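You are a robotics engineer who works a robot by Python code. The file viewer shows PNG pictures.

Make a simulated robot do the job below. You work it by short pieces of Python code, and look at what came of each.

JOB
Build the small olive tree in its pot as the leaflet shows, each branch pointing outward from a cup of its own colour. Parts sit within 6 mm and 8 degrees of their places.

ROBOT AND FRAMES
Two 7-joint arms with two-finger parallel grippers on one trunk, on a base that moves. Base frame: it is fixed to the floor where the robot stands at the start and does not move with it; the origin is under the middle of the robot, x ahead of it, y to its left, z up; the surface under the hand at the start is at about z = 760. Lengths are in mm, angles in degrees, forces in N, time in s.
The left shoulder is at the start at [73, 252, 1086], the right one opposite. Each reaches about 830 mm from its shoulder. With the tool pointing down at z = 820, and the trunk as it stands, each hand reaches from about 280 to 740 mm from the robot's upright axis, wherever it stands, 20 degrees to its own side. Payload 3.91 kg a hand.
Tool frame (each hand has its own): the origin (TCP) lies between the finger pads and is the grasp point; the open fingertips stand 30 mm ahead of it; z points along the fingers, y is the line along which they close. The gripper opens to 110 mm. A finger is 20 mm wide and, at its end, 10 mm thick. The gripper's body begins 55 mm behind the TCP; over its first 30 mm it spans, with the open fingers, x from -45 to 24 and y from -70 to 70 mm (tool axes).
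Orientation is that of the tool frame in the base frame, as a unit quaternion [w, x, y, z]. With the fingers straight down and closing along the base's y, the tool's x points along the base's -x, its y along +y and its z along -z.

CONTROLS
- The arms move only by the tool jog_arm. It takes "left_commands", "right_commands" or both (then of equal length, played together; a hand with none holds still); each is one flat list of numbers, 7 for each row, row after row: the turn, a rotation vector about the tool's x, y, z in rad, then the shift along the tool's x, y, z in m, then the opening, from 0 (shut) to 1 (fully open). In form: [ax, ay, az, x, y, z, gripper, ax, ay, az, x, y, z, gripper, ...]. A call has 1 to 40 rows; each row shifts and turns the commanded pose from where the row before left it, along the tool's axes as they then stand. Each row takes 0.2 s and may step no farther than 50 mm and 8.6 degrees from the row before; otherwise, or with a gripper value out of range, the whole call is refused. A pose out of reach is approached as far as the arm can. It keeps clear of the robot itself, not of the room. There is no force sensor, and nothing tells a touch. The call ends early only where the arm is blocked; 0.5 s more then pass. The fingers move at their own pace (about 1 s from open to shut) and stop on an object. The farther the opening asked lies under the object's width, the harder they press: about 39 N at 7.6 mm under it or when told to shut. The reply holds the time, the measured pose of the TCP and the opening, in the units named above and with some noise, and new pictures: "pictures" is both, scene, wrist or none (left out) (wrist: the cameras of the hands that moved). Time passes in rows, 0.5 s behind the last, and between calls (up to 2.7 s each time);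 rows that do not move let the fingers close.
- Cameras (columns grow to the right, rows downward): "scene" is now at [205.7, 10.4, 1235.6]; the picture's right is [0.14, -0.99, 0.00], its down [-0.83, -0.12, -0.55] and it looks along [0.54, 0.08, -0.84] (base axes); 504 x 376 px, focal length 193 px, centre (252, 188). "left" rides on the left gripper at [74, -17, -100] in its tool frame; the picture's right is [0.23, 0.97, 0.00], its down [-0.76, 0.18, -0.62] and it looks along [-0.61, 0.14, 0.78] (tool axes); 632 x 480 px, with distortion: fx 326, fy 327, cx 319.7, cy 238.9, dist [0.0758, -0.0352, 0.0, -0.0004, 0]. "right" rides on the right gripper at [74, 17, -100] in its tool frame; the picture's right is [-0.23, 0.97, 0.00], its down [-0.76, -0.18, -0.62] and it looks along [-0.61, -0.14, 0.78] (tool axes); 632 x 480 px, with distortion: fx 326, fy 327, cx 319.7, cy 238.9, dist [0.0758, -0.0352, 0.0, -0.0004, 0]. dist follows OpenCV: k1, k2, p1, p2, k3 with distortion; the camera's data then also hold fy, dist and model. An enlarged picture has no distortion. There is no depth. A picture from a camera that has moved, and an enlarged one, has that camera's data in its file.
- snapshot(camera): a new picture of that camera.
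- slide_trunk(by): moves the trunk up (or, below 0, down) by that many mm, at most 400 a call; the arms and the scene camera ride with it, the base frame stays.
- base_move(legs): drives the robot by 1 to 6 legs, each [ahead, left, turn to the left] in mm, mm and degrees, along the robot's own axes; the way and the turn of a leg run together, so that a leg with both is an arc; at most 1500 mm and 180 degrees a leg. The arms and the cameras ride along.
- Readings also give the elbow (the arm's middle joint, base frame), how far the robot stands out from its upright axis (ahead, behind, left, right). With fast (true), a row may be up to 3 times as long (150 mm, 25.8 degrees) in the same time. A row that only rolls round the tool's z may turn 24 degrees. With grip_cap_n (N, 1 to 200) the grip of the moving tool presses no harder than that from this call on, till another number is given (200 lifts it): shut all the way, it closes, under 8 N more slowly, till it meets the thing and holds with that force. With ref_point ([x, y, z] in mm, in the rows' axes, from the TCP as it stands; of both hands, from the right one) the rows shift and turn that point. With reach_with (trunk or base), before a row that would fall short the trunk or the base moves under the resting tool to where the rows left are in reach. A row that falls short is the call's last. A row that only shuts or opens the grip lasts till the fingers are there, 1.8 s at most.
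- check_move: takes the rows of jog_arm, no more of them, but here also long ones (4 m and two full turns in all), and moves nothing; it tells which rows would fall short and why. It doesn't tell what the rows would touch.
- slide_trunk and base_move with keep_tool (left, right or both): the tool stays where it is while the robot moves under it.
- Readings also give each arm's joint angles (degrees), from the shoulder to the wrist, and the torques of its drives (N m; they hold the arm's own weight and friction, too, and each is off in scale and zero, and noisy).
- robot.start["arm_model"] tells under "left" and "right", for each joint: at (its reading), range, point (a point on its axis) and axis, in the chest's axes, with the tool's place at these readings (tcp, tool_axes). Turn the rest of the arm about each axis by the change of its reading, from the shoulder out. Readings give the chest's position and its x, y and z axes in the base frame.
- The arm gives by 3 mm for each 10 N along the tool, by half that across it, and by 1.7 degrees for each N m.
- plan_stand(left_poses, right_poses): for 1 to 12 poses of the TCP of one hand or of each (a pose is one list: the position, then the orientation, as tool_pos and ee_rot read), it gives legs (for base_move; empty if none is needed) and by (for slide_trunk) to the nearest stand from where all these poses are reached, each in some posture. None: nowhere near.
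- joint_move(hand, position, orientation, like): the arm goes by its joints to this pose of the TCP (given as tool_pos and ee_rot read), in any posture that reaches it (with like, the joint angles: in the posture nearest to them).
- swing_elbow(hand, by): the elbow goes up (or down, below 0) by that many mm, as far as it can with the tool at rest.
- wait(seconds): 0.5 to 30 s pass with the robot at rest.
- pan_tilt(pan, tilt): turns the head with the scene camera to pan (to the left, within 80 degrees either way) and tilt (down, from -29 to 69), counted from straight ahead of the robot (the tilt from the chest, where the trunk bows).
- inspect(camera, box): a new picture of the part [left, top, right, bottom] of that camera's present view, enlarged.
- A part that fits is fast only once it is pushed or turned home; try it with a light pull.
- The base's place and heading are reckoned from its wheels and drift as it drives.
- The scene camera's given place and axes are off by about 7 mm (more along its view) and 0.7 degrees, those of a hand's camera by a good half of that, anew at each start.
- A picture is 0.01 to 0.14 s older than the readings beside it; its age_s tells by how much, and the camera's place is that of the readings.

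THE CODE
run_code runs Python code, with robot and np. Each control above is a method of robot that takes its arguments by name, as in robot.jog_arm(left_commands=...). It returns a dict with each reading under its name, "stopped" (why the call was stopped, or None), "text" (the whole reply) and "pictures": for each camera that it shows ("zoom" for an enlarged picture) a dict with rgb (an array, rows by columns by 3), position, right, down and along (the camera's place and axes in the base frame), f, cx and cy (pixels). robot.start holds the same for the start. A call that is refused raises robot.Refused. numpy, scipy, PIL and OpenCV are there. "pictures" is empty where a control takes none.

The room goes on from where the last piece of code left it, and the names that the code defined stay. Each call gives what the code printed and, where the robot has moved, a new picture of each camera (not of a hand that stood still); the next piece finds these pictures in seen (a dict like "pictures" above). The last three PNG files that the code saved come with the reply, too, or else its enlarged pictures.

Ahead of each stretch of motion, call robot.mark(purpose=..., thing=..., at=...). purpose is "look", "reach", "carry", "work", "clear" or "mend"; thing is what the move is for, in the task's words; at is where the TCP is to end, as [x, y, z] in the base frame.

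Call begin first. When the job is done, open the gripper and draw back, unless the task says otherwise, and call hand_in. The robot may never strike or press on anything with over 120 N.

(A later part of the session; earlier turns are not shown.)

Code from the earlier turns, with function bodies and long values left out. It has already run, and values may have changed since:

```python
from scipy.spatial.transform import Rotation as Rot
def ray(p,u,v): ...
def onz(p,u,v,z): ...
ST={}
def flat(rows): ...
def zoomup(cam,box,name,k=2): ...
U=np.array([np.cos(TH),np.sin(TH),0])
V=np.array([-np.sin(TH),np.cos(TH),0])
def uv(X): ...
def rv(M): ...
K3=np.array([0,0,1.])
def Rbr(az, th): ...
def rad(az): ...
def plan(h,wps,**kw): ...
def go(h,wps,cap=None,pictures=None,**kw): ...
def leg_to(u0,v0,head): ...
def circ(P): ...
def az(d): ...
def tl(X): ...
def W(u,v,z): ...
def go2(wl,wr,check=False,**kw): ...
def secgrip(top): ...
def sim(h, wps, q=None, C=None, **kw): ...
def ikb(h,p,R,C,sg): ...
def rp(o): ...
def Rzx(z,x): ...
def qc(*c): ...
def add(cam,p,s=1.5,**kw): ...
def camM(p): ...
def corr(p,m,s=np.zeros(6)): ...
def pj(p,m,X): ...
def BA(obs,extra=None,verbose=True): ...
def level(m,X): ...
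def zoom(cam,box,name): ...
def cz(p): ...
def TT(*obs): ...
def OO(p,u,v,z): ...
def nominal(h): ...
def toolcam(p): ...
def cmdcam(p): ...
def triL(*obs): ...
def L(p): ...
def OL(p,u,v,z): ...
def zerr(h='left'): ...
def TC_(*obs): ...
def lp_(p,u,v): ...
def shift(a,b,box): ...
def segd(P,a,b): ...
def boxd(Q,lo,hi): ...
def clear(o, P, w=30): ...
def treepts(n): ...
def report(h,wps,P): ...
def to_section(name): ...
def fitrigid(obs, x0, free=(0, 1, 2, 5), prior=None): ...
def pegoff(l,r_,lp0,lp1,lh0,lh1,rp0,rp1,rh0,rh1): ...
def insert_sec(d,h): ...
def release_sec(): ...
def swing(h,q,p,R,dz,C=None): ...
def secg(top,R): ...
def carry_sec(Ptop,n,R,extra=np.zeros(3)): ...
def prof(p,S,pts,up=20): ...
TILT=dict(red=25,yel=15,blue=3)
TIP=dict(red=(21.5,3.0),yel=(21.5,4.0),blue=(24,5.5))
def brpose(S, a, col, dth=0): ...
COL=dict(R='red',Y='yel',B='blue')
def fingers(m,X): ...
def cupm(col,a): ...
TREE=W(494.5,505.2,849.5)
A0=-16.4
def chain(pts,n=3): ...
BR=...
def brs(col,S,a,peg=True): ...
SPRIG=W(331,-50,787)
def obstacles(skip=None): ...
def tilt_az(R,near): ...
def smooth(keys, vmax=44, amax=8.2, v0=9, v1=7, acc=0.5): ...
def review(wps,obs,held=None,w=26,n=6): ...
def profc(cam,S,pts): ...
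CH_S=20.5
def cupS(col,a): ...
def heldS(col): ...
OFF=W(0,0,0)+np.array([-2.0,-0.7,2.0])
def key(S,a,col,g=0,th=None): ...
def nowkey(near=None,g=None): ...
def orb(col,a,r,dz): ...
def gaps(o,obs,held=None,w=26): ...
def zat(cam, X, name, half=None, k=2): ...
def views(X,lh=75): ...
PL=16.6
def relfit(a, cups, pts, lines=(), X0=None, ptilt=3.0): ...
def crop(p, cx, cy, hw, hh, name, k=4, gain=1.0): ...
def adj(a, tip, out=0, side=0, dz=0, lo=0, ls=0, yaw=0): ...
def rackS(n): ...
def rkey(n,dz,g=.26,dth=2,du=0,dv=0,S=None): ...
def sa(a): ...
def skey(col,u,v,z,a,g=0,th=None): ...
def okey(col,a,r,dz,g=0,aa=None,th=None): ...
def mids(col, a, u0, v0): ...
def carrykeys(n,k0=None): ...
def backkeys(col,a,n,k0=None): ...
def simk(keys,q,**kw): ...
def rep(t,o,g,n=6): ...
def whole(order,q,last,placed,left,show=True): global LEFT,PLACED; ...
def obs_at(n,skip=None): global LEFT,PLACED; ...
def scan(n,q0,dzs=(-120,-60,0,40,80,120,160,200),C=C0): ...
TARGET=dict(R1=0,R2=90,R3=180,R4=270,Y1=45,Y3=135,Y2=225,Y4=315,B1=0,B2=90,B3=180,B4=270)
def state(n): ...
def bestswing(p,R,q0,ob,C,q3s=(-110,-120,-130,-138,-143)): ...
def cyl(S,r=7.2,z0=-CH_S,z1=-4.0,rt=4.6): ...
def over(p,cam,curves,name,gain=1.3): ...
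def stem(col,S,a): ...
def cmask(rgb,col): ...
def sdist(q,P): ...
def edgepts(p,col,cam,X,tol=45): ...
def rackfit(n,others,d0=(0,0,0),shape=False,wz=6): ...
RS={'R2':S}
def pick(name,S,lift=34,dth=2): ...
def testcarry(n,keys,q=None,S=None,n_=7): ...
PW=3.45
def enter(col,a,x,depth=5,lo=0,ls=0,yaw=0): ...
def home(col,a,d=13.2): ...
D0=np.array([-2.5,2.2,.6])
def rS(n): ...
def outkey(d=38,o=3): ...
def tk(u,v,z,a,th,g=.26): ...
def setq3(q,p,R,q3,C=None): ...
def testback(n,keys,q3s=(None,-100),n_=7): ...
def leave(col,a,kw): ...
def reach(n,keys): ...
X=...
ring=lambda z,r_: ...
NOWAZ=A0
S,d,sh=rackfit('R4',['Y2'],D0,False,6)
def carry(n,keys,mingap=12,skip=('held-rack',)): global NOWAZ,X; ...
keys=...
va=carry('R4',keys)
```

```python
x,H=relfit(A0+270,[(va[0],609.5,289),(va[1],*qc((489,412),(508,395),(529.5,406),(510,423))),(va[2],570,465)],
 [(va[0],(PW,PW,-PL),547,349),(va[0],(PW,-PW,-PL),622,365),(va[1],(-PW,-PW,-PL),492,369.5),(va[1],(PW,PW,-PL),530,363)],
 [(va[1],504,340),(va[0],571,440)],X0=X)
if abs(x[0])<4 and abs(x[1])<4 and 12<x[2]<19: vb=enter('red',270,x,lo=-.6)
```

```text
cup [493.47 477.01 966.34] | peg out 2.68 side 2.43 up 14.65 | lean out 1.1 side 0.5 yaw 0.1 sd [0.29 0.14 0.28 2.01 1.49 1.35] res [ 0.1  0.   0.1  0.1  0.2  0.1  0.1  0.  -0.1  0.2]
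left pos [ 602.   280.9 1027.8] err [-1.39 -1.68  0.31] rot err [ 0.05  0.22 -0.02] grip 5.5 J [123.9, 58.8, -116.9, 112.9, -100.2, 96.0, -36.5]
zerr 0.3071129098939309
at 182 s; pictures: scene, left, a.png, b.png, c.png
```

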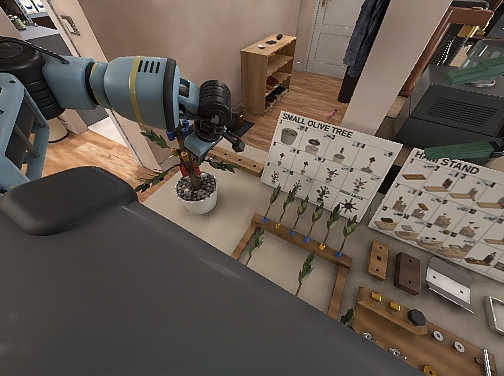

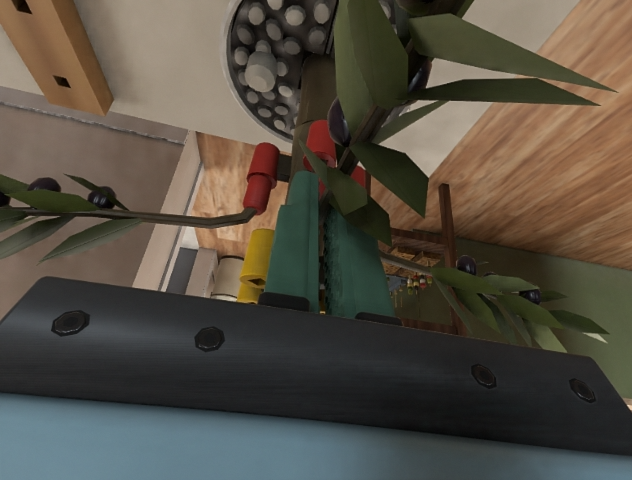

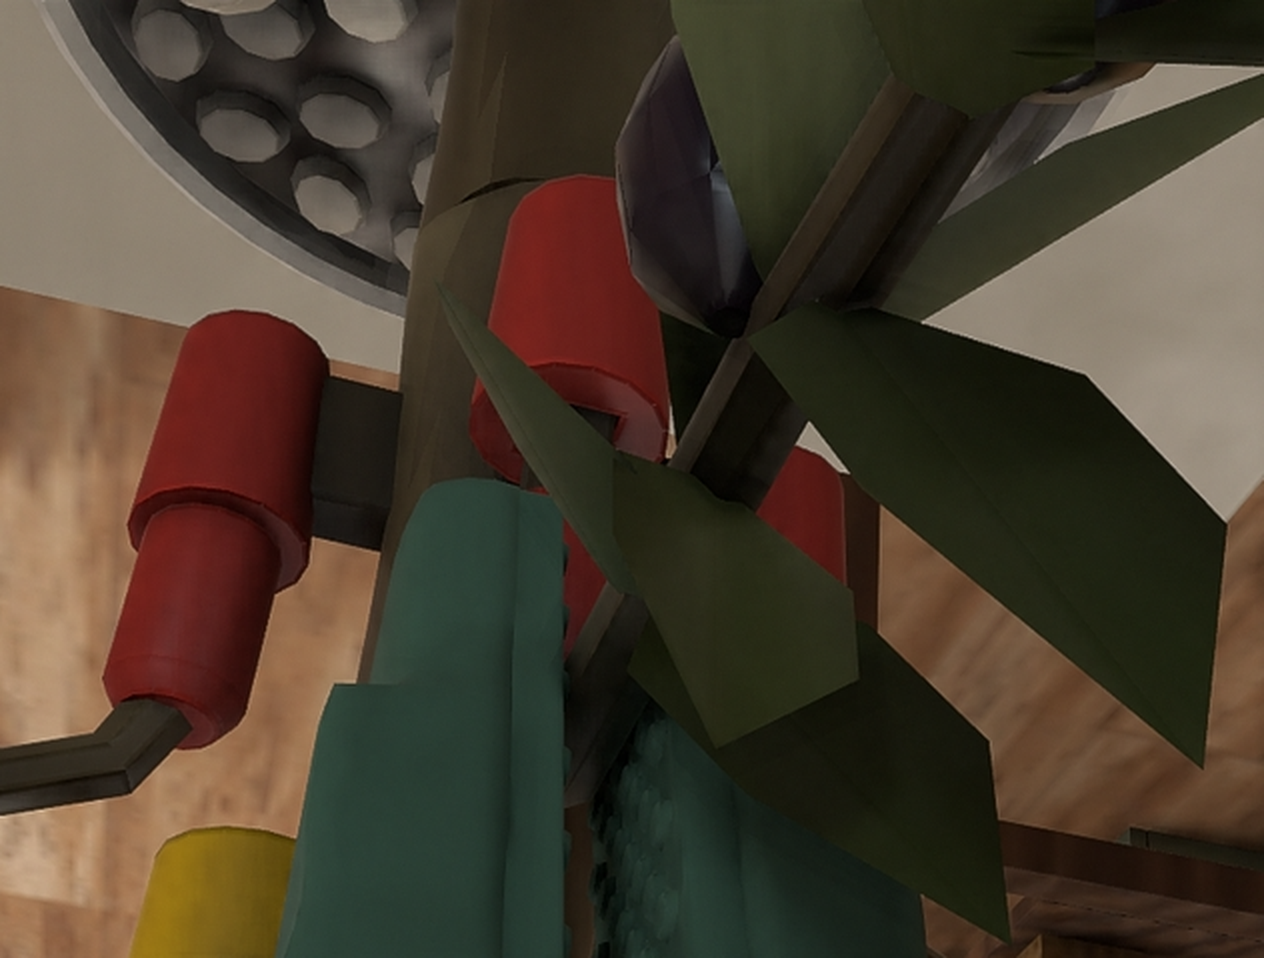

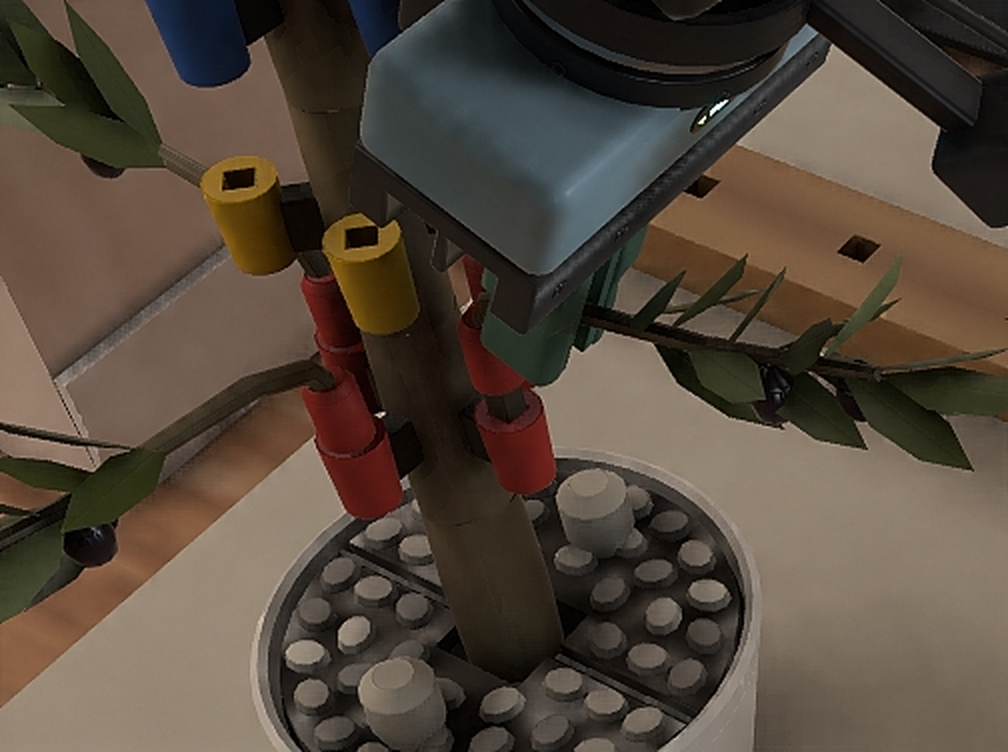

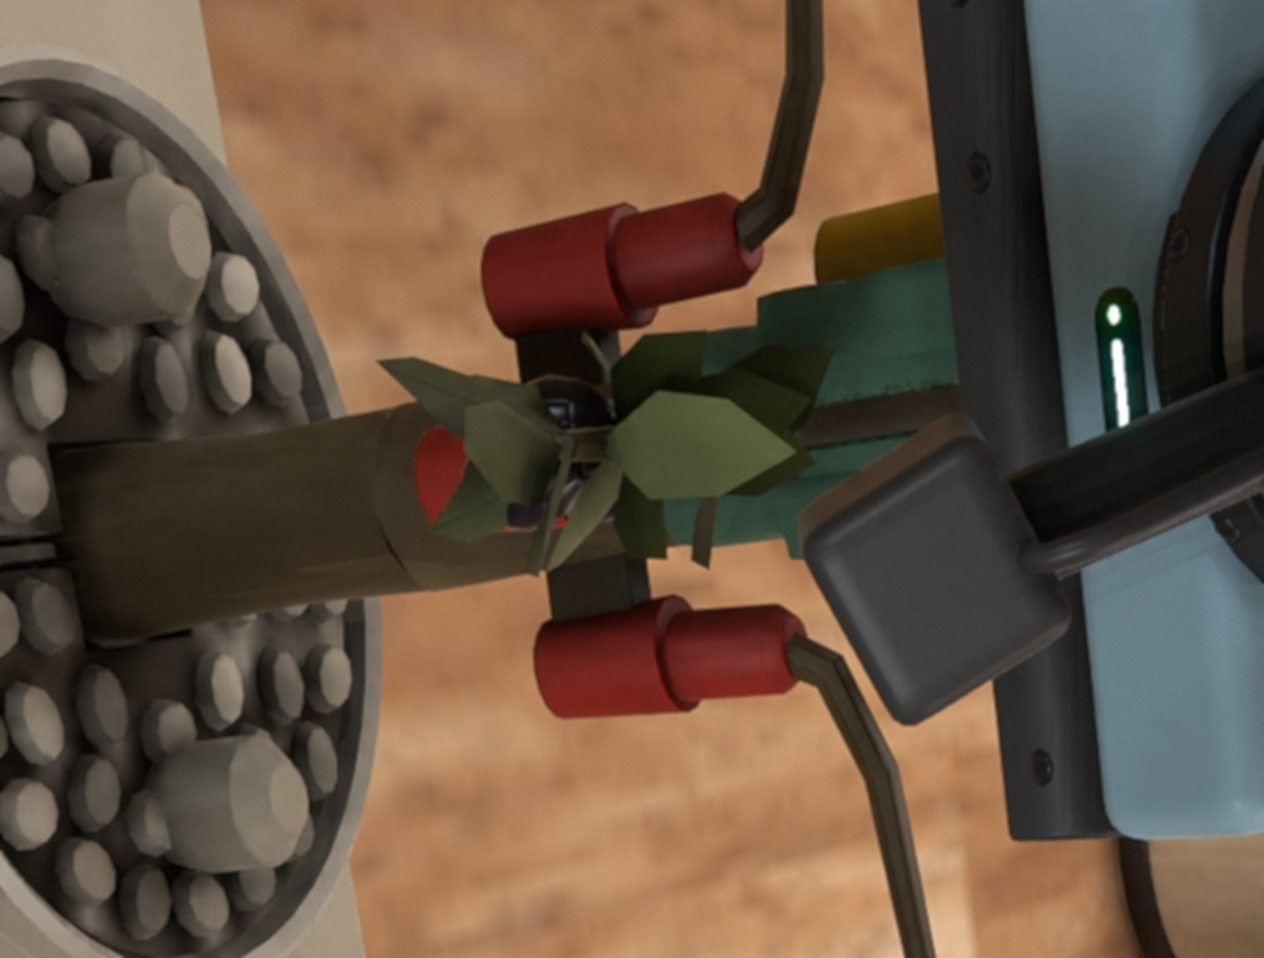

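```python
vc=home('red',270,13.0)
zf=zoomup('scene',[120,90,290,220],'c.png')
```

```text
left pos [ 601.8  280.9 1015.6] err [-1.59 -1.68  1.11] rot err [0.2  0.16 0.14] grip 5.5 J [125.9, 58.4, -119.9, 113.5, -100.3, 94.0, -35.5]
zerr 0.3071129098939309 1.1071129098939991
at 183 s; pictures: scene, left, a.png, b.png, c.png
```

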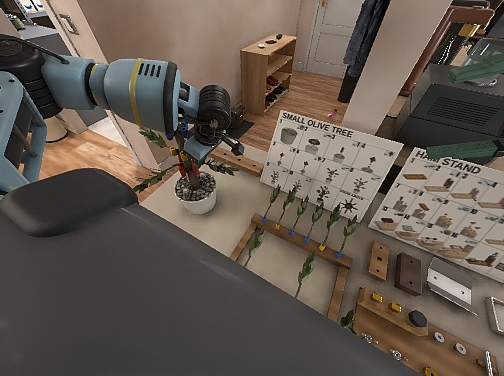

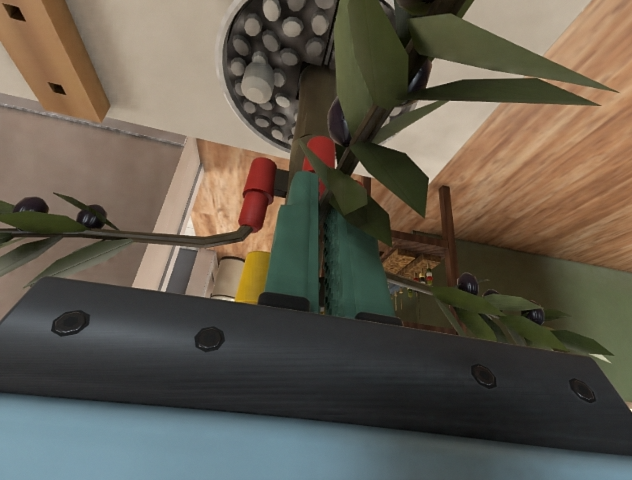

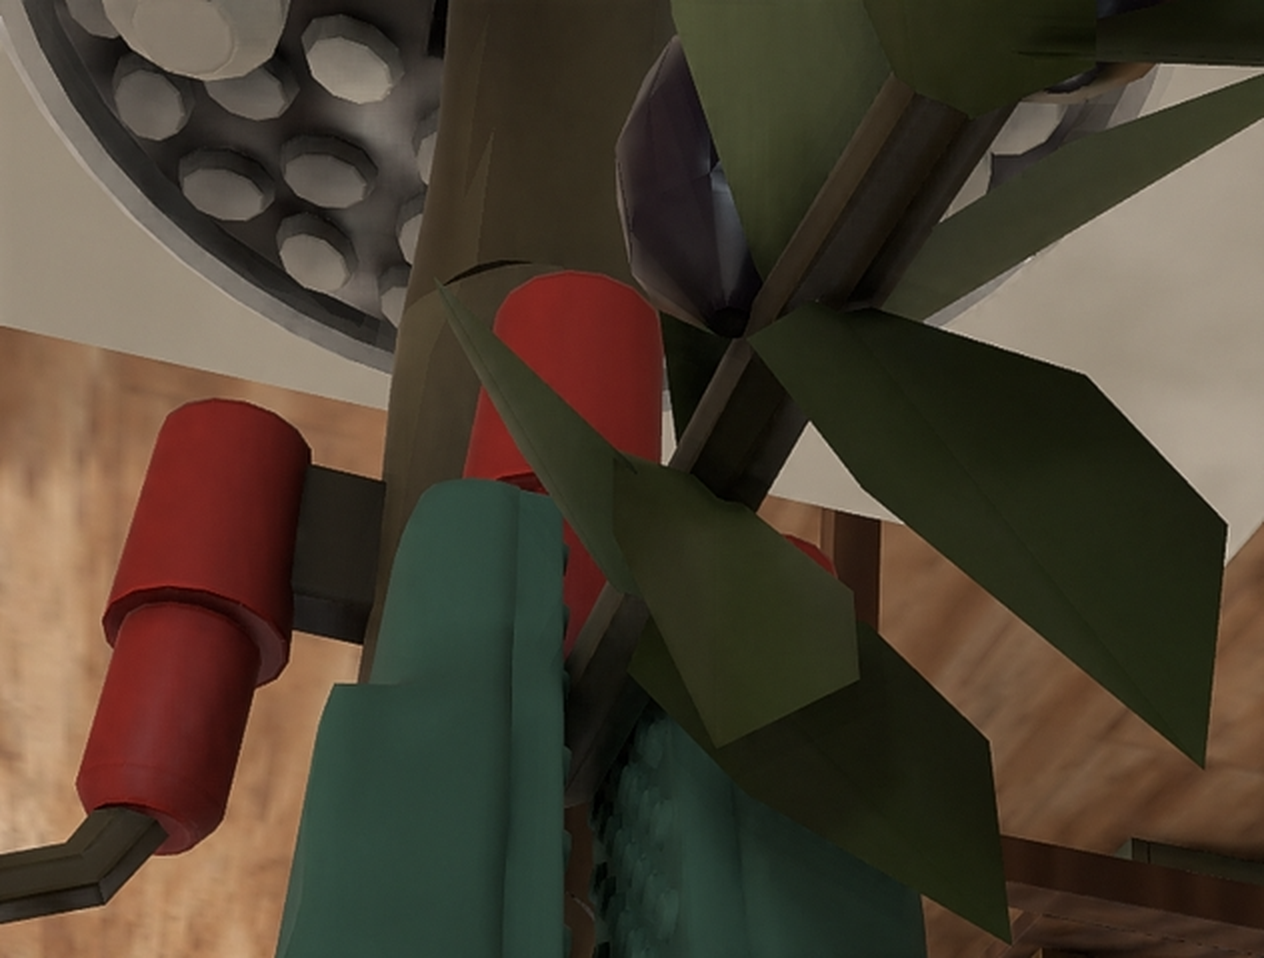

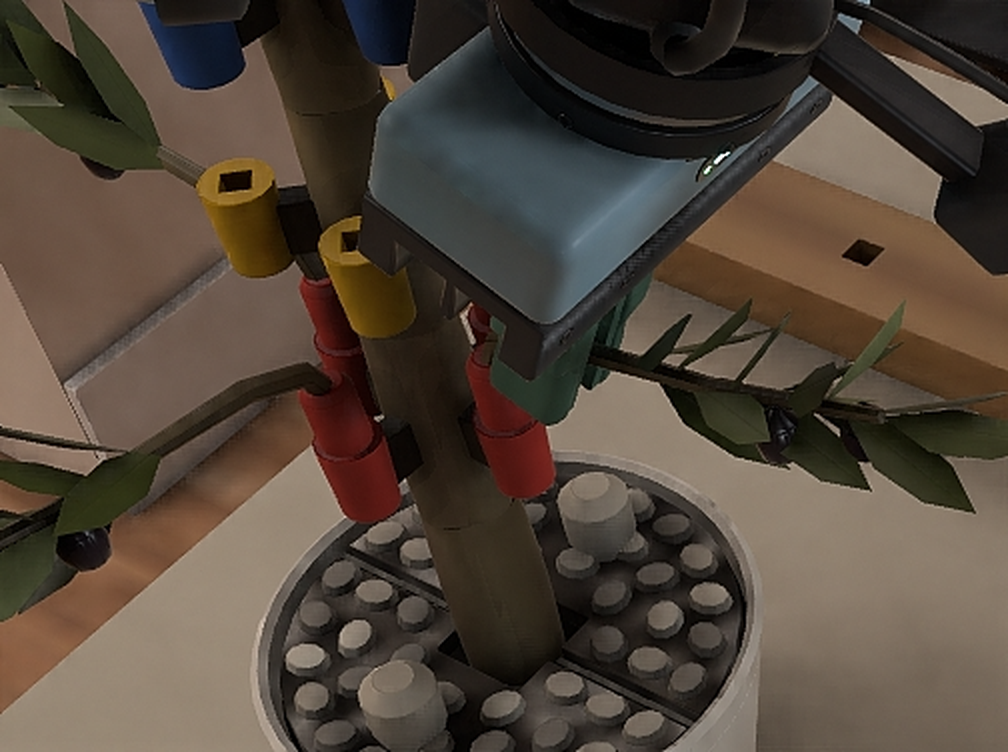

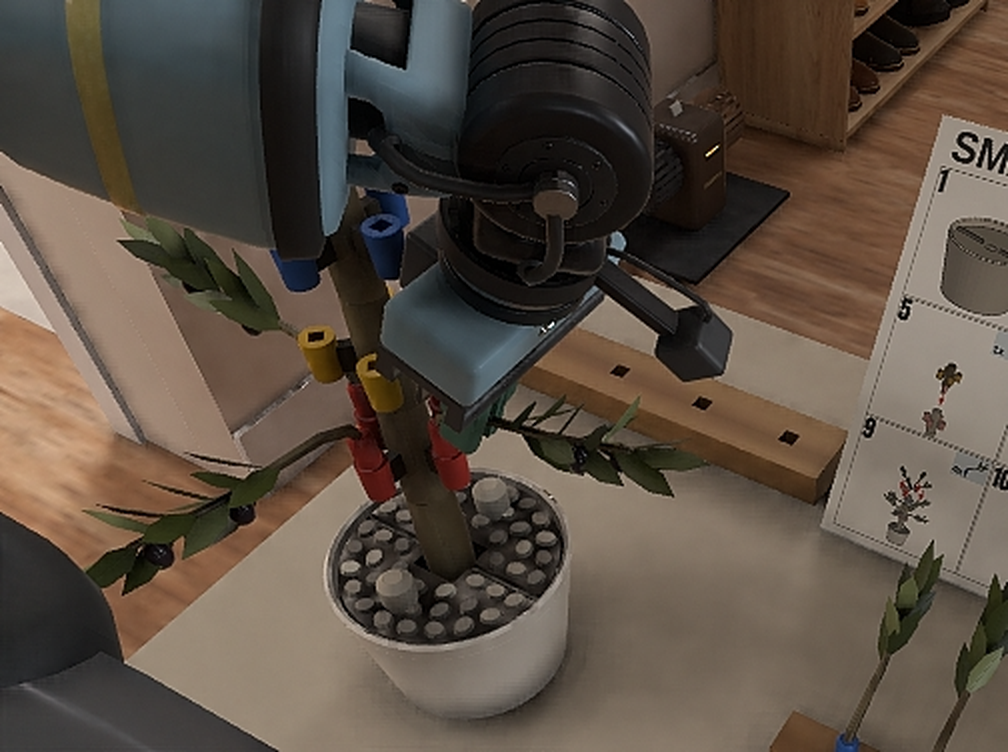

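```python
S0=cupS('red',270)
def prof(p,pts,S0,a):
    cam=cz(p);out=[]
    for u_,v_ in pts:
        o,d=ray(cam,u_/2,v_/2);n=rad(a+90);P=o+d*((S0-o)@n)/(d@n);out.append((round((P-S0)@rad(a),1),round(P[2]-S0[2],1)))
    return out
print(prof(vc[1],[(690,314),(751,300),(789,316),(904,301),(896,345),(970,512),(868,490),(882,415),(660,378)],S0,A0+270))
print(prof(zf,[(710,461),(638,398),(672,495)],S0,A0+270))
print(ST['chest position'],uv(ST['left_elbow']))
```

```text
[(np.float64(70.2), np.float64(44.0)), (np.float64(89.9), np.float64(56.8)), (np.float64(100.5), np.float64(56.6)), (np.float64(133.6), np.float64(75.3)), (np.float64(130.0), np.float64(61.0)), (np.float64(146.0), np.float64(15.9)), (np.float64(116.4), np.float64(8.3)), (np.float64(123.6), np.float64(36.6)), (np.float64(55.9), np.float64(17.0))]
[(np.float64(169.0), np.float64(51.1)), (np.float64(132.3), np.float64(72.6)), (np.float64(146.1), np.float64(17.2))]
[89.2, 38.2, 1224.7] [ 288.68  580.88 1271.1 ]
at 183 s; pictures: none, as the robot has not moved
```

```python
def tri2(pa,a_,pb,b_):
    o1,d1=ray(cz(pa),a_[0]/2,a_[1]/2);o2,d2=ray(cz(pb),b_[0]/2,b_[1]/2);A=np.c_[d1,-d2];t=np.linalg.lstsq(A,o2-o1,rcond=None)[0];P1,P2=o1+d1*t[0],o2+d2*t[1];return (P1+P2)/2,np.linalg.norm(P1-P2)
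Sh=cupS('red',270)+K3*31.3+rad(A0+270)*2.7+U*2.4
for a_ in[(920,178),(916,229),(798,196),(757,181),(692,199),(988,402),(878,384),(892,306)]:
    for b_ in[(940,467),(958,353),(888,500),(505,370),(560,543),(660,585),(710,342),(832,575),(795,567),(700,455)]:
        P,e=tri2(va[1],a_,va[2],b_)
        if e<3.5: print(a_,b_,round(e,1),'r %.0f t %.0f z %.0f'%((P-Sh)@rad(A0+270),(P-Sh)@rad(A0),P[2]-Sh[2]))
```

```text
(920, 178) (940, 467) 1.3 r 133 t 4 z 74
(920, 178) (958, 353) 1.3 r 141 t -7 z 83
(920, 178) (888, 500) 3.0 r 130 t 8 z 68
(916, 229) (795, 567) 0.1 r 124 t 13 z 50
(798, 196) (940, 467) 3.3 r 100 t 3 z 58
(798, 196) (958, 353) 0.4 r 110 t -8 z 68
(798, 196) (888, 500) 1.3 r 97 t 7 z 51
(757, 181) (940, 467) 0.6 r 88 t 4 z 55
(757, 181) (958, 353) 3.4 r 99 t -8 z 65
(692, 199) (940, 467) 2.3 r 69 t 3 z 44
(692, 199) (958, 353) 0.7 r 80 t -9 z 55
(692, 199) (888, 500) 2.6 r 65 t 8 z 36
(988, 402) (505, 370) 0.7 r 157 t -12 z 33
(892, 306) (660, 585) 1.9 r 115 t 13 z 25
(892, 306) (710, 342) 2.7 r 134 t -12 z 49
(892, 306) (700, 455) 0.8 r 126 t -1 z 39
at 183 s; pictures: none, as the robot has not moved
```

```python
BR0={k:v.copy() for k,v in BR.items()}
BR['red']=np.r_[BR0['red'][:13],np.array([[*p_,13] for p_ in[(62,22),(70,31),(74,16),(88,43),(90,20),(105,54),(108,34),(112,19),(128,62),(130,40),(140,25),(155,42),(163,48)]],float)]
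def fan(P,w,ang):
    n=np.array([-np.sin(np.radians(ang)),np.cos(np.radians(ang))]);o=[]
    for p_,w_ in zip(P,w): o+=[[*(np.array(p_)+s*w_*n),13] for s in((1,0,-1) if w_>8 else (1,-1))]
    return np.array(o)
BR['yel']=np.r_[BR0['yel'][:13],fan([(64,26),(76,31),(90,38),(105,45),(120,51),(133,57)],(2,9,16,20,16,6),25)]
BR['blue']=np.r_[BR0['blue'][:10],fan([(53,31),(61,39),(72,50),(84,61),(96,72)],(2,9,16,18,8),45)]
C0=(np.array(ST['chest position']),np.array(ST['chest axes']).T)
for n,q0 in(('Y1',[93,38,-112,116,-97,71,80]),('Y3',[94,18,-106,65,-80,78,47]),('B1',[96,31,-109,83,-92,69,55])):
  for th in((17,10,4) if n[0]=='Y' else (5,)):
    for roll in((0,10,20) if n[0]=='Y' else (0,10,20,30)):
        p,R=brpose(rS(n),A0,COL[n[0]]);tip=p+R.apply([0,0,30])+K3*11;R=Rot.from_rotvec(np.radians(roll)*(U*.94+K3*.34))*Rbr(A0,th);p=tip-K3*11-R.apply([0,0,30])
        ob={k_:v for k_,v in obs_at(n,n).items() if k_ in('trunk','placed')};print(n,th,roll,uv(p-R.apply([0,0,190])).round(),bestswing(p,R,q0,ob,C0)[0])
```

```text
Y1 17 0 [ 410.  213. 1022.] -110:elb1 -120:for14 -130:for15 -138:for19 -143:for23
Y1 17 10 [ 411.  183. 1020.] -110:elb9 -120:for17 -130:for23 -138:for31 -143:for38
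Y1 17 20 [ 414.  153. 1012.] -110:elb14 -120:for19 -130:for31 -138:for45 -143:for55
Y1 10 0 [ 384.  213. 1028.] -110:elb-3 -120:elb25 -130:for34 -138:for37 -143:for40
Y1 10 10 [ 385.  180. 1026.] -110:elb4 -120:elb22 -130:for38 -138:for47 -143:for54
Y1 10 20 [ 388.  148. 1018.] -110:elb15 -120:elb32 -130:for44 -138:for60 -143:for71
Y1 4 0 [ 361.  213. 1031.] -110:elb-8 -120:elb24 -130:elb42 -138:for51 -143:for54
Y1 4 10 [ 362.  178. 1028.] -110:elb-2 -120:elb19 -130:elb49 -138:for59 -143:for67
Y1 4 20 [ 365.  144. 1020.] -110:elb13 -120:elb31 -130:for55 -138:for71 -143:for84
Y3 17 0 [ 612.  192. 1022.] -110:for-10 -120:for4 -130:for17 -138:for27 -143:for33
Y3 17 10 [ 613.  162. 1020.] -110:for3 -120:for17 -130:for31 -138:for42 -143:for49
Y3 17 20 [ 616.  132. 1012.] -110:for17 -120:for32 -130:for47 -138:for57 -143:for63
Y3 10 0 [ 586.  192. 1028.] -110:for-13 -120:for-1 -130:for12 -138:for22 -143:for27
Y3 10 10 [ 587.  159. 1026.] -110:for-2 -120:for13 -130:for29 -138:for42 -143:for48
Y3 10 20 [ 590.  127. 1018.] -110:for14 -120:for31 -130:for46 -138:for59 -143:for67
Y3 4 0 [ 563.  192. 1031.] -110:for-13 -120:for-6 -130:for6 -138:for16 -143:for22
Y3 4 10 [ 564.  157. 1028.] -110:for-6 -120:for11 -130:for27 -138:for40 -143:for47
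Y3 4 20 [ 568.  123. 1020.] -110:for12 -120:for29 -130:for45 -138:for60 -143:for68
B1 5 0 [ 569.  244. 1032.] -110:elb-26 -120:for-13 -130:for-13 -138:for-8 -143:for-2
B1 5 10 [ 570.  210. 1029.] -110:elb-46 -120:elb-22 -130:for-3 -138:for5 -143:for11
B1 5 20 [ 573.  176. 1021.] -110:elb-56 -120:elb-27 -130:elb4 -138:for24 -143:for31
B1 5 30 [ 578.  145. 1007.] -110:elb-47 -120:elb-21 -130:elb9 -138:elb33 -143:for47
at 183 s; pictures: none, as the robot has not moved
```

```python
TILT['yel']=12;TIP['yel']=(21,4.5)
kw=outkey(38,0);print(uv(kw[0]),kw[1:])
S=rS('Y1')
kb=[kw,tk(470,425,1068,-86,23),tk(400,365,1062,-60,19),tk(362,275,985,-18,15),tk(355,222,925,-2,14),rkey('Y1',45,S=S)]
testback('Y1',kb,(-128,-135,-118),7)
keys=[rkey('Y1',34,0,S=S),rkey('Y1',100,0,dth=1,dv=0,du=6,S=S),skey('yel',420,235,1050,5),skey('yel',530,330,1115,15),skey('yel',575,470,1118,38),okey('yel',45,58,44),okey('yel',45,29,32)]
testcarry('Y1',keys,[105,30,-130,116,-90,58,80])
```

```text
[ 494.57  430.95 1049.1 ] (-106.40000000000002, np.float64(24.4), 0.24)
back 16 end [ 114   32 -129  124  -89   57   86] elb [ 391  470 1241] mg 13.2 ik 0.0 fing-placed:14@0 cam-placed:23@10 fing-trunk:26@0 fing-rack:26@15 body-trunk:41@0 body-placed:42@7 fore-placed:47@15
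  grip 1 end [ 109   30 -131  120  -94   54   87] elb [ 397  459 1211] mg 15.5 ik 0.0 fore-placed:24@3 elbow-trunk:48@3 fore-trunk:56@3 upper-trunk:61@3 cam-placed:68@0 wrist-placed:72@3 body-rack:83@3
back 16 end [ 119   29 -135  124  -86   51   86] elb [ 397  452 1265] mg 11.9 ik 0.0 fing-placed:14@0 cam-placed:23@10 fing-trunk:26@0 fing-rack:26@15 body-trunk:41@0 body-placed:42@7 fore-placed:52@15
  grip 1 end [ 113   26 -137  120  -91   48   87] elb [ 405  440 1234] mg 9.7 ik 0.0 fore-placed:26@3 elbow-trunk:65@3 cam-placed:68@0 wrist-placed:72@3 fore-trunk:75@3 upper-trunk:78@3 body-rack:83@3
back 16 end [ 107   36 -121  124  -92   65   86] elb [ 381  489 1208] mg 13.2 ik 0.0 fing-placed:14@0 cam-placed:23@10 fing-trunk:26@0 fing-rack:26@15 body-trunk:41@0 fore-placed:42@15 body-placed:42@7
  grip 1 end [ 102   34 -123  120  -97   62   86] elb [ 384  479 1181] mg 23.7 ik 0.0 fore-placed:22@3 elbow-trunk:30@3 fore-trunk:36@3 upper-trunk:43@3 elbow-placed:52@3 upper-placed:64@3 cam-placed:68@0
carry 20 end [ 138   63 -122   76  -66   97   56] elb [ 256  597 1297] mg 15.0 ik 0.0 held-trunk:20@15 held-placed:21@9 fing-trunk:37@15 cam-placed:41@3 fore-placed:46@0 fing-placed:50@8 elbow-trunk:65@0
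 last 3 end [ 138   63 -122   76  -66   97   56] elb [ 256  597 1297] mg 16.4 ik 0.0 held-trunk:4@2 fing-trunk:14@2 held-placed:52@2 body-trunk:59@2
 seat 3 end [ 135   64 -123   77  -67   93   56] elb [ 256  600 1287] mg 19.2 ik 0.0 fing-trunk:13@0 body-trunk:38@2 fing-placed:48@2 body-placed:85@2 fore-trunk:100@2
at 183 s; pictures: none, as the robot has not moved
```

```python
leave('red',270,kw);reach('Y1',kb);NOWAZ=A0
S,d,sh=rackfit('Y1',['Y2'],D0,False,8);print(uv(S))
zf=zoomup('scene',[110,70,330,280],'b.png');zr=zat('right',TREE+K3*150-V*100,'c.png',200)
o=simk([nowkey(),rkey('Y1',0,S=S)],ST['left_joint angles']);rep('down',o,gaps(o,obstacles('Y1'),None,28))
```

```text
left pos [ 597.2  267.3 1049.9] err [-1.76 -0.22  0.8 ] rot err [0.2  0.02 0.02] grip 26.2 J [128.6, 57.0, -117.0, 114.1, -96.3, 98.1, -35.0]
left pos [396.5 101.6 885.4] err [-3.23  1.18 -0.07] rot err [0.37 0.23 0.25] grip 28.5 J [106.2, 36.6, -120.1, 124.5, -92.6, 65.9, 86.9]
elbow [ 381.18  490.06 1203.  ] chest [89.7, 37.6, 1226.0]
Y1 offset [-0.33 -0.15 -0.41] shape [  6.99 -20.5   -3.8    4.9 ] others [-0.33  0.02] inliers 0.3
[326.67 210.25 806.59]
down 4 end [ 101   34 -122  119  -97   62   86] elb [ 384  478 1178] mg 20.8 ik 0.0 fore-placed:21@3 elbow-trunk:28@3 fore-trunk:34@3 upper-trunk:41@3 elbow-placed:49@3 upper-placed:61@3
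at 188 s; pictures: scene, left, a.png, b.png, c.png
```

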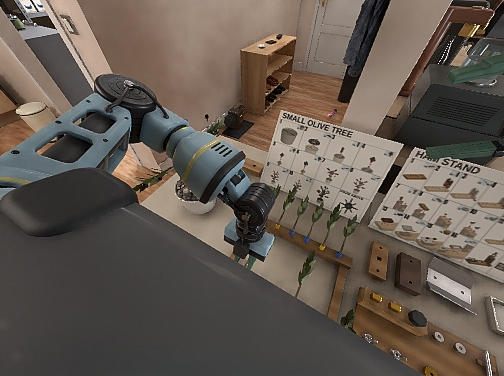

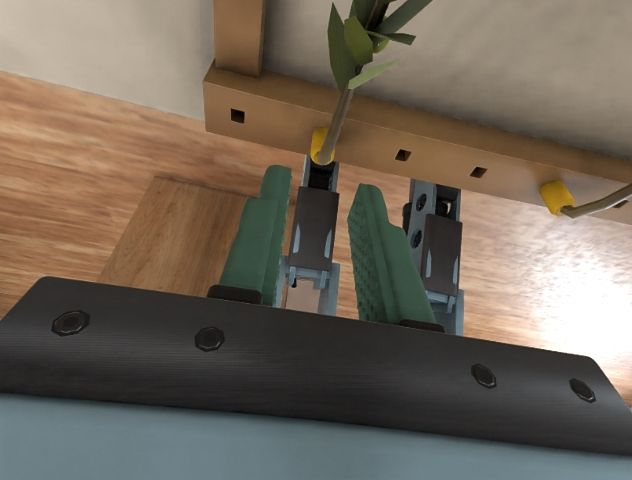

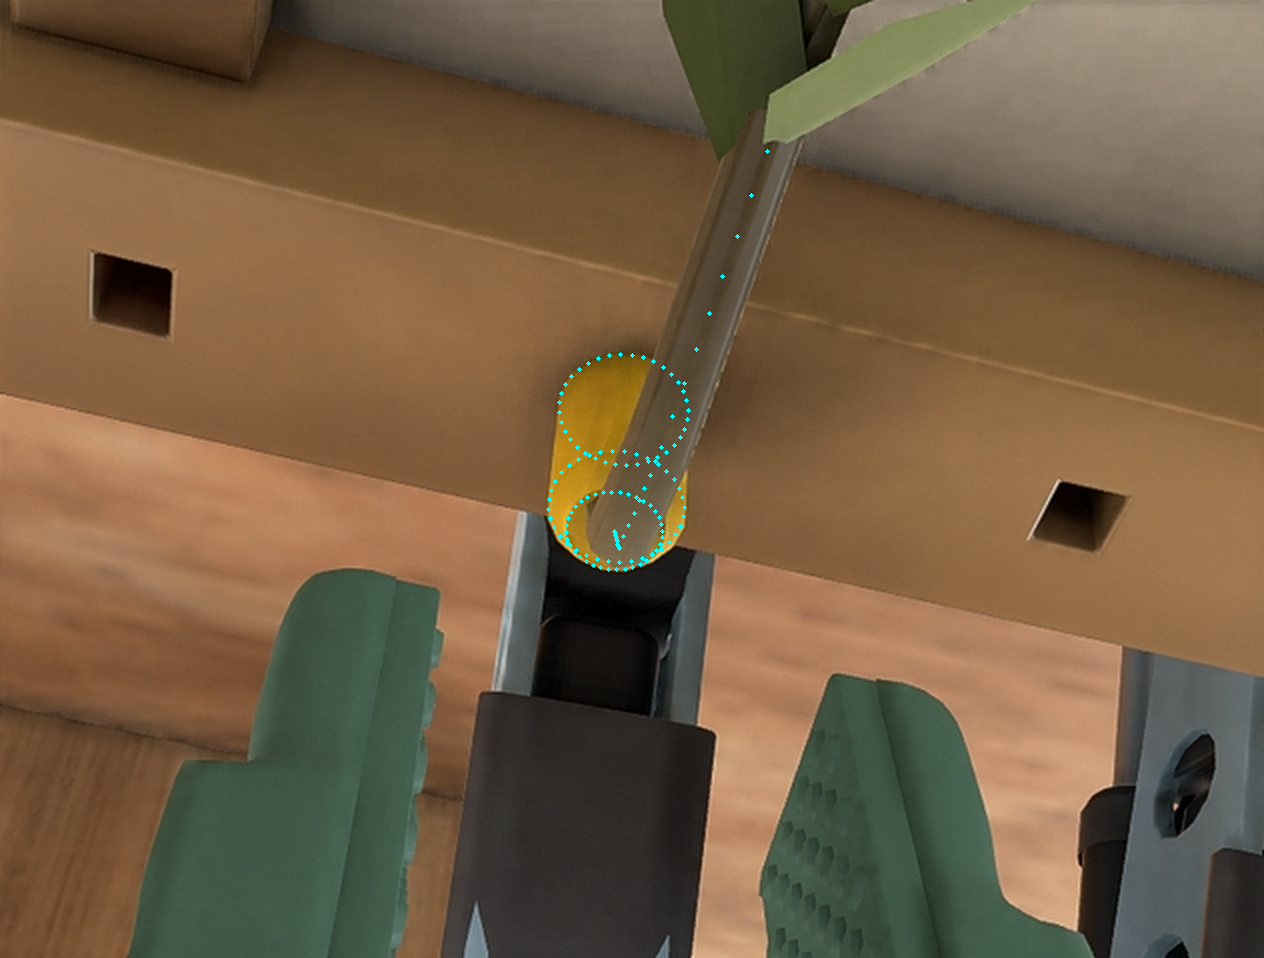

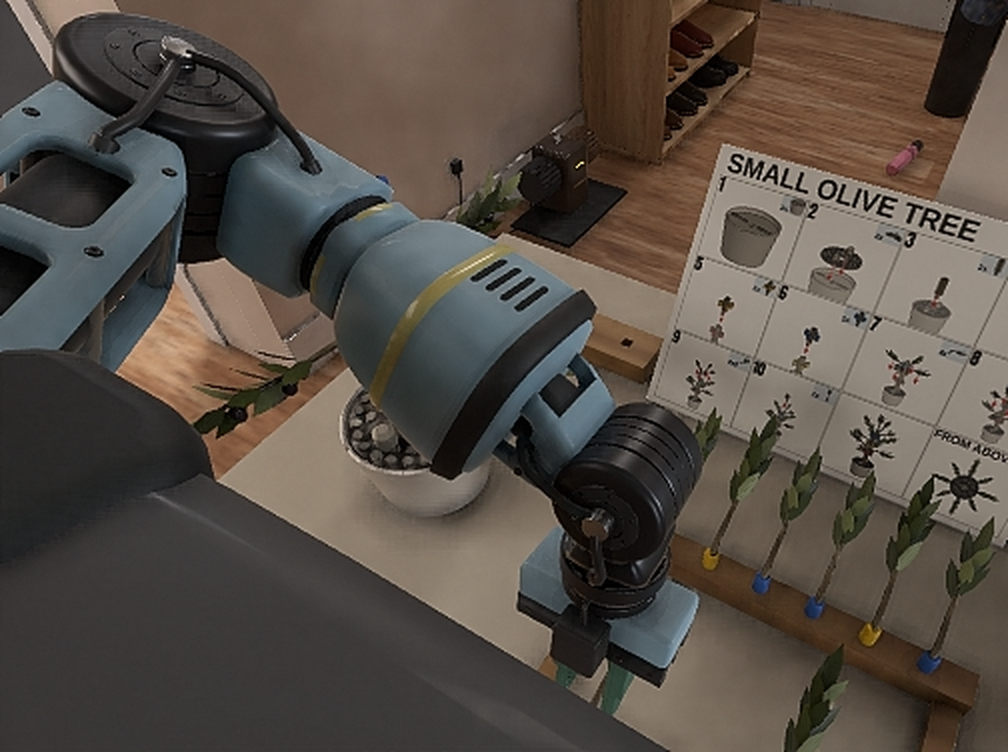

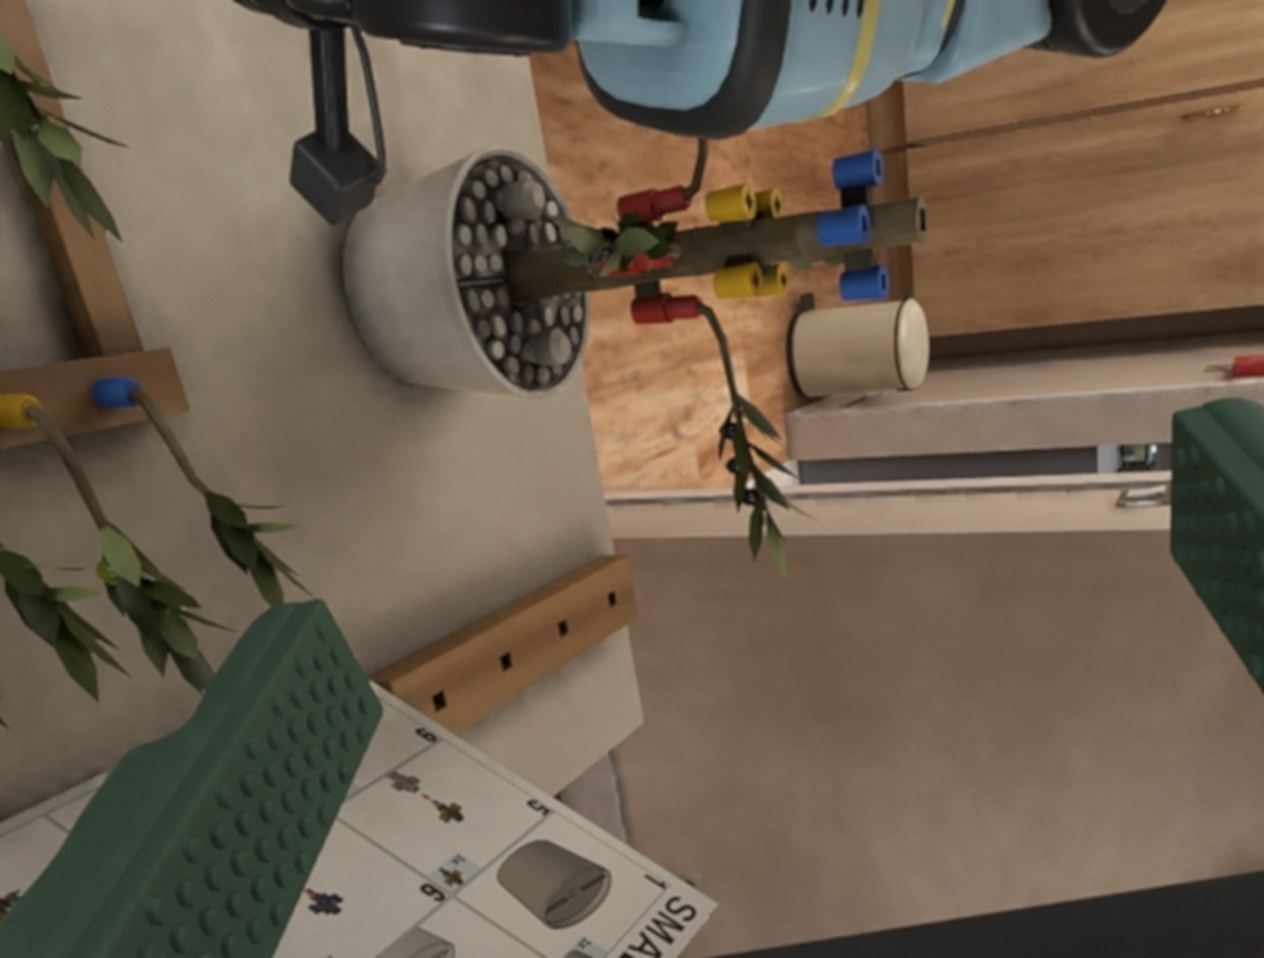

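```python
zh=zat('left',S+OFF+U*8,'a.png',110);cam=cmdcam(zh)
for z in(785,786.5,788):
    a_=onz(cam,132/2,295/2,z);b_=onz(cam,1080/2,517/2,z);print(z,uv((a_+b_)/2),np.linalg.norm(a_-b_))
print('red0',prof(zr,[(780,440),(797,480),(815,518),(787,577),(752,563),(725,455),(738,400)],cupS('red',0),A0))
print('B1',prof(zr,[(205,490),(282,507),(293,526),(313,596),(280,607),(235,570),(210,530)],rackS('B1'),A0))
print('Y3',prof(zr,[(103,527),(140,583),(198,606),(234,630),(163,675),(125,620),(215,680)],rackS('Y3'),A0))
```

```text
785 [326.03 210.03 785.  ] 106.56730287003485
786.5 [327.06 210.22 786.5 ] 105.66411829040499
788 [328.09 210.41 788.  ] 104.76093371077503
red0 [(np.float64(83.6), np.float64(44.7)), (np.float64(109.0), np.float64(53.5)), (np.float64(133.8), np.float64(63.3)), (np.float64(173.1), np.float64(39.1)), (np.float64(163.4), np.float64(14.5)), (np.float64(91.1), np.float64(4.7)), (np.float64(57.5), np.float64(18.9))]
B1 [(np.float64(46.5), np.float64(27.7)), (np.float64(56.2), np.float64(76.7)), (np.float64(65.5), np.float64(80.1)), (np.float64(100.7), np.float64(79.2)), (np.float64(106.7), np.float64(53.8)), (np.float64(87.3), np.float64(30.1)), (np.float64(66.5), np.float64(21.7))]
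Y3 [(np.float64(50.9), np.float64(20.4)), (np.float64(77.5), np.float64(31.5)), (np.float64(88.3), np.float64(65.7)), (np.float64(99.4), np.float64(84.0)), (np.float64(124.0), np.float64(23.2)), (np.float64(96.1), np.float64(10.6)), (np.float64(125.0), np.float64(59.3))]
at 188 s; pictures: a.png
```

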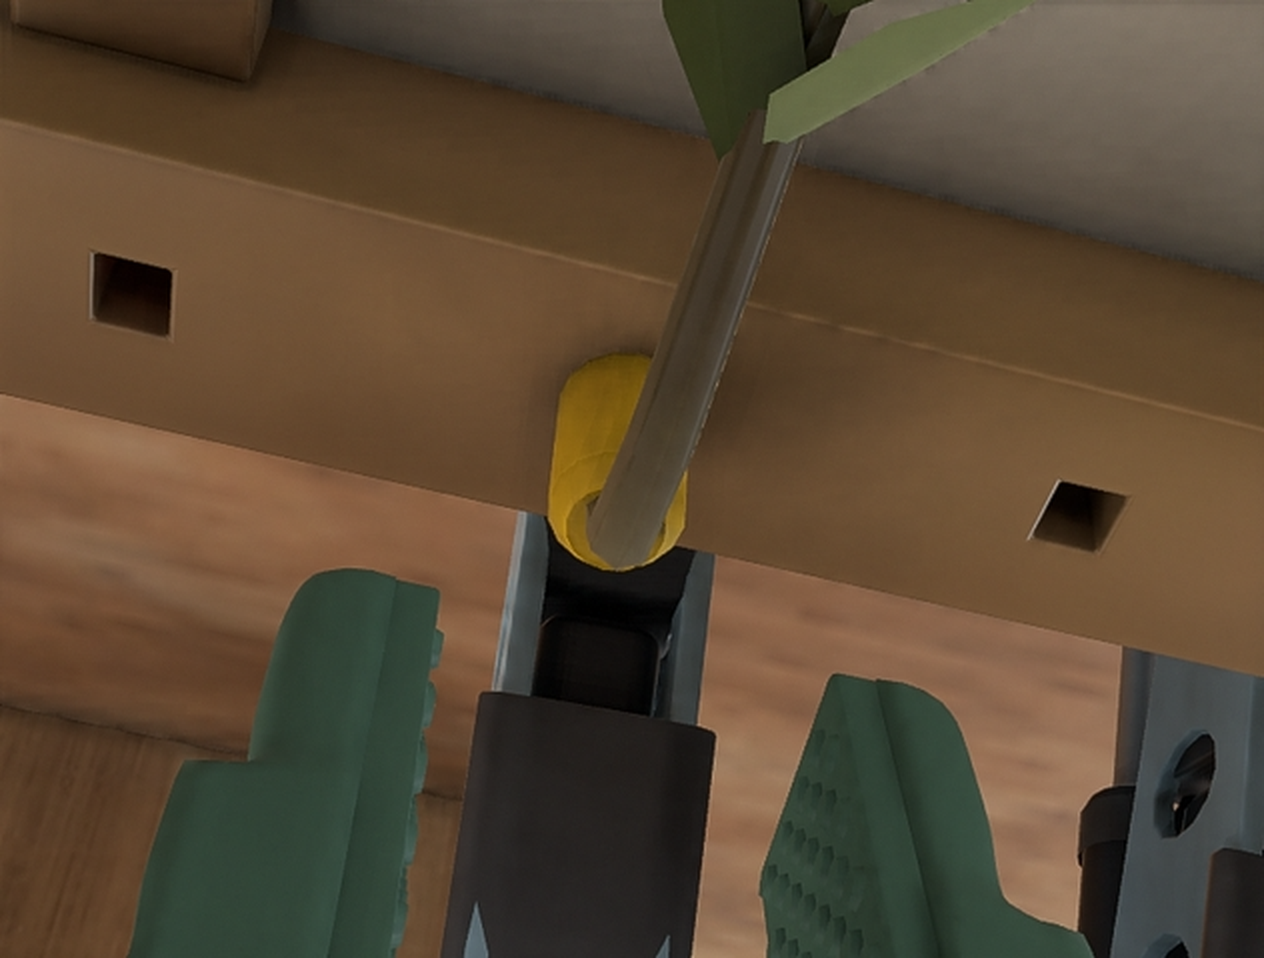

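```python
S=W(327.0,210.2,806.9);RS['Y1']=S
zg=pick('Y1',S);print(uv(ST['left_elbow']))
zl=zoomup('left',[250,90,410,250],'b.png');zr=zat('right',TREE+K3*150-V*100,'c.png',200)
```

```text
left pos [401.1  97.1 839.7] err [-0.31 -0.29 -0.07] rot err [0.1  0.15 0.05] grip 4.9 J [101.5, 34.1, -122.7, 119.1, -96.8, 62.1, 85.5]
left pos [400.3  97.3 873.8] err [-1.11 -0.09  0.03] rot err [0.08 0.04 0.05] grip 4.9 J [105.0, 35.8, -120.4, 122.7, -93.4, 65.0, 86.0]
[ 381.93  482.13 1202.  ]
at 192 s; pictures: scene, left, a.png, b.png, c.png
```

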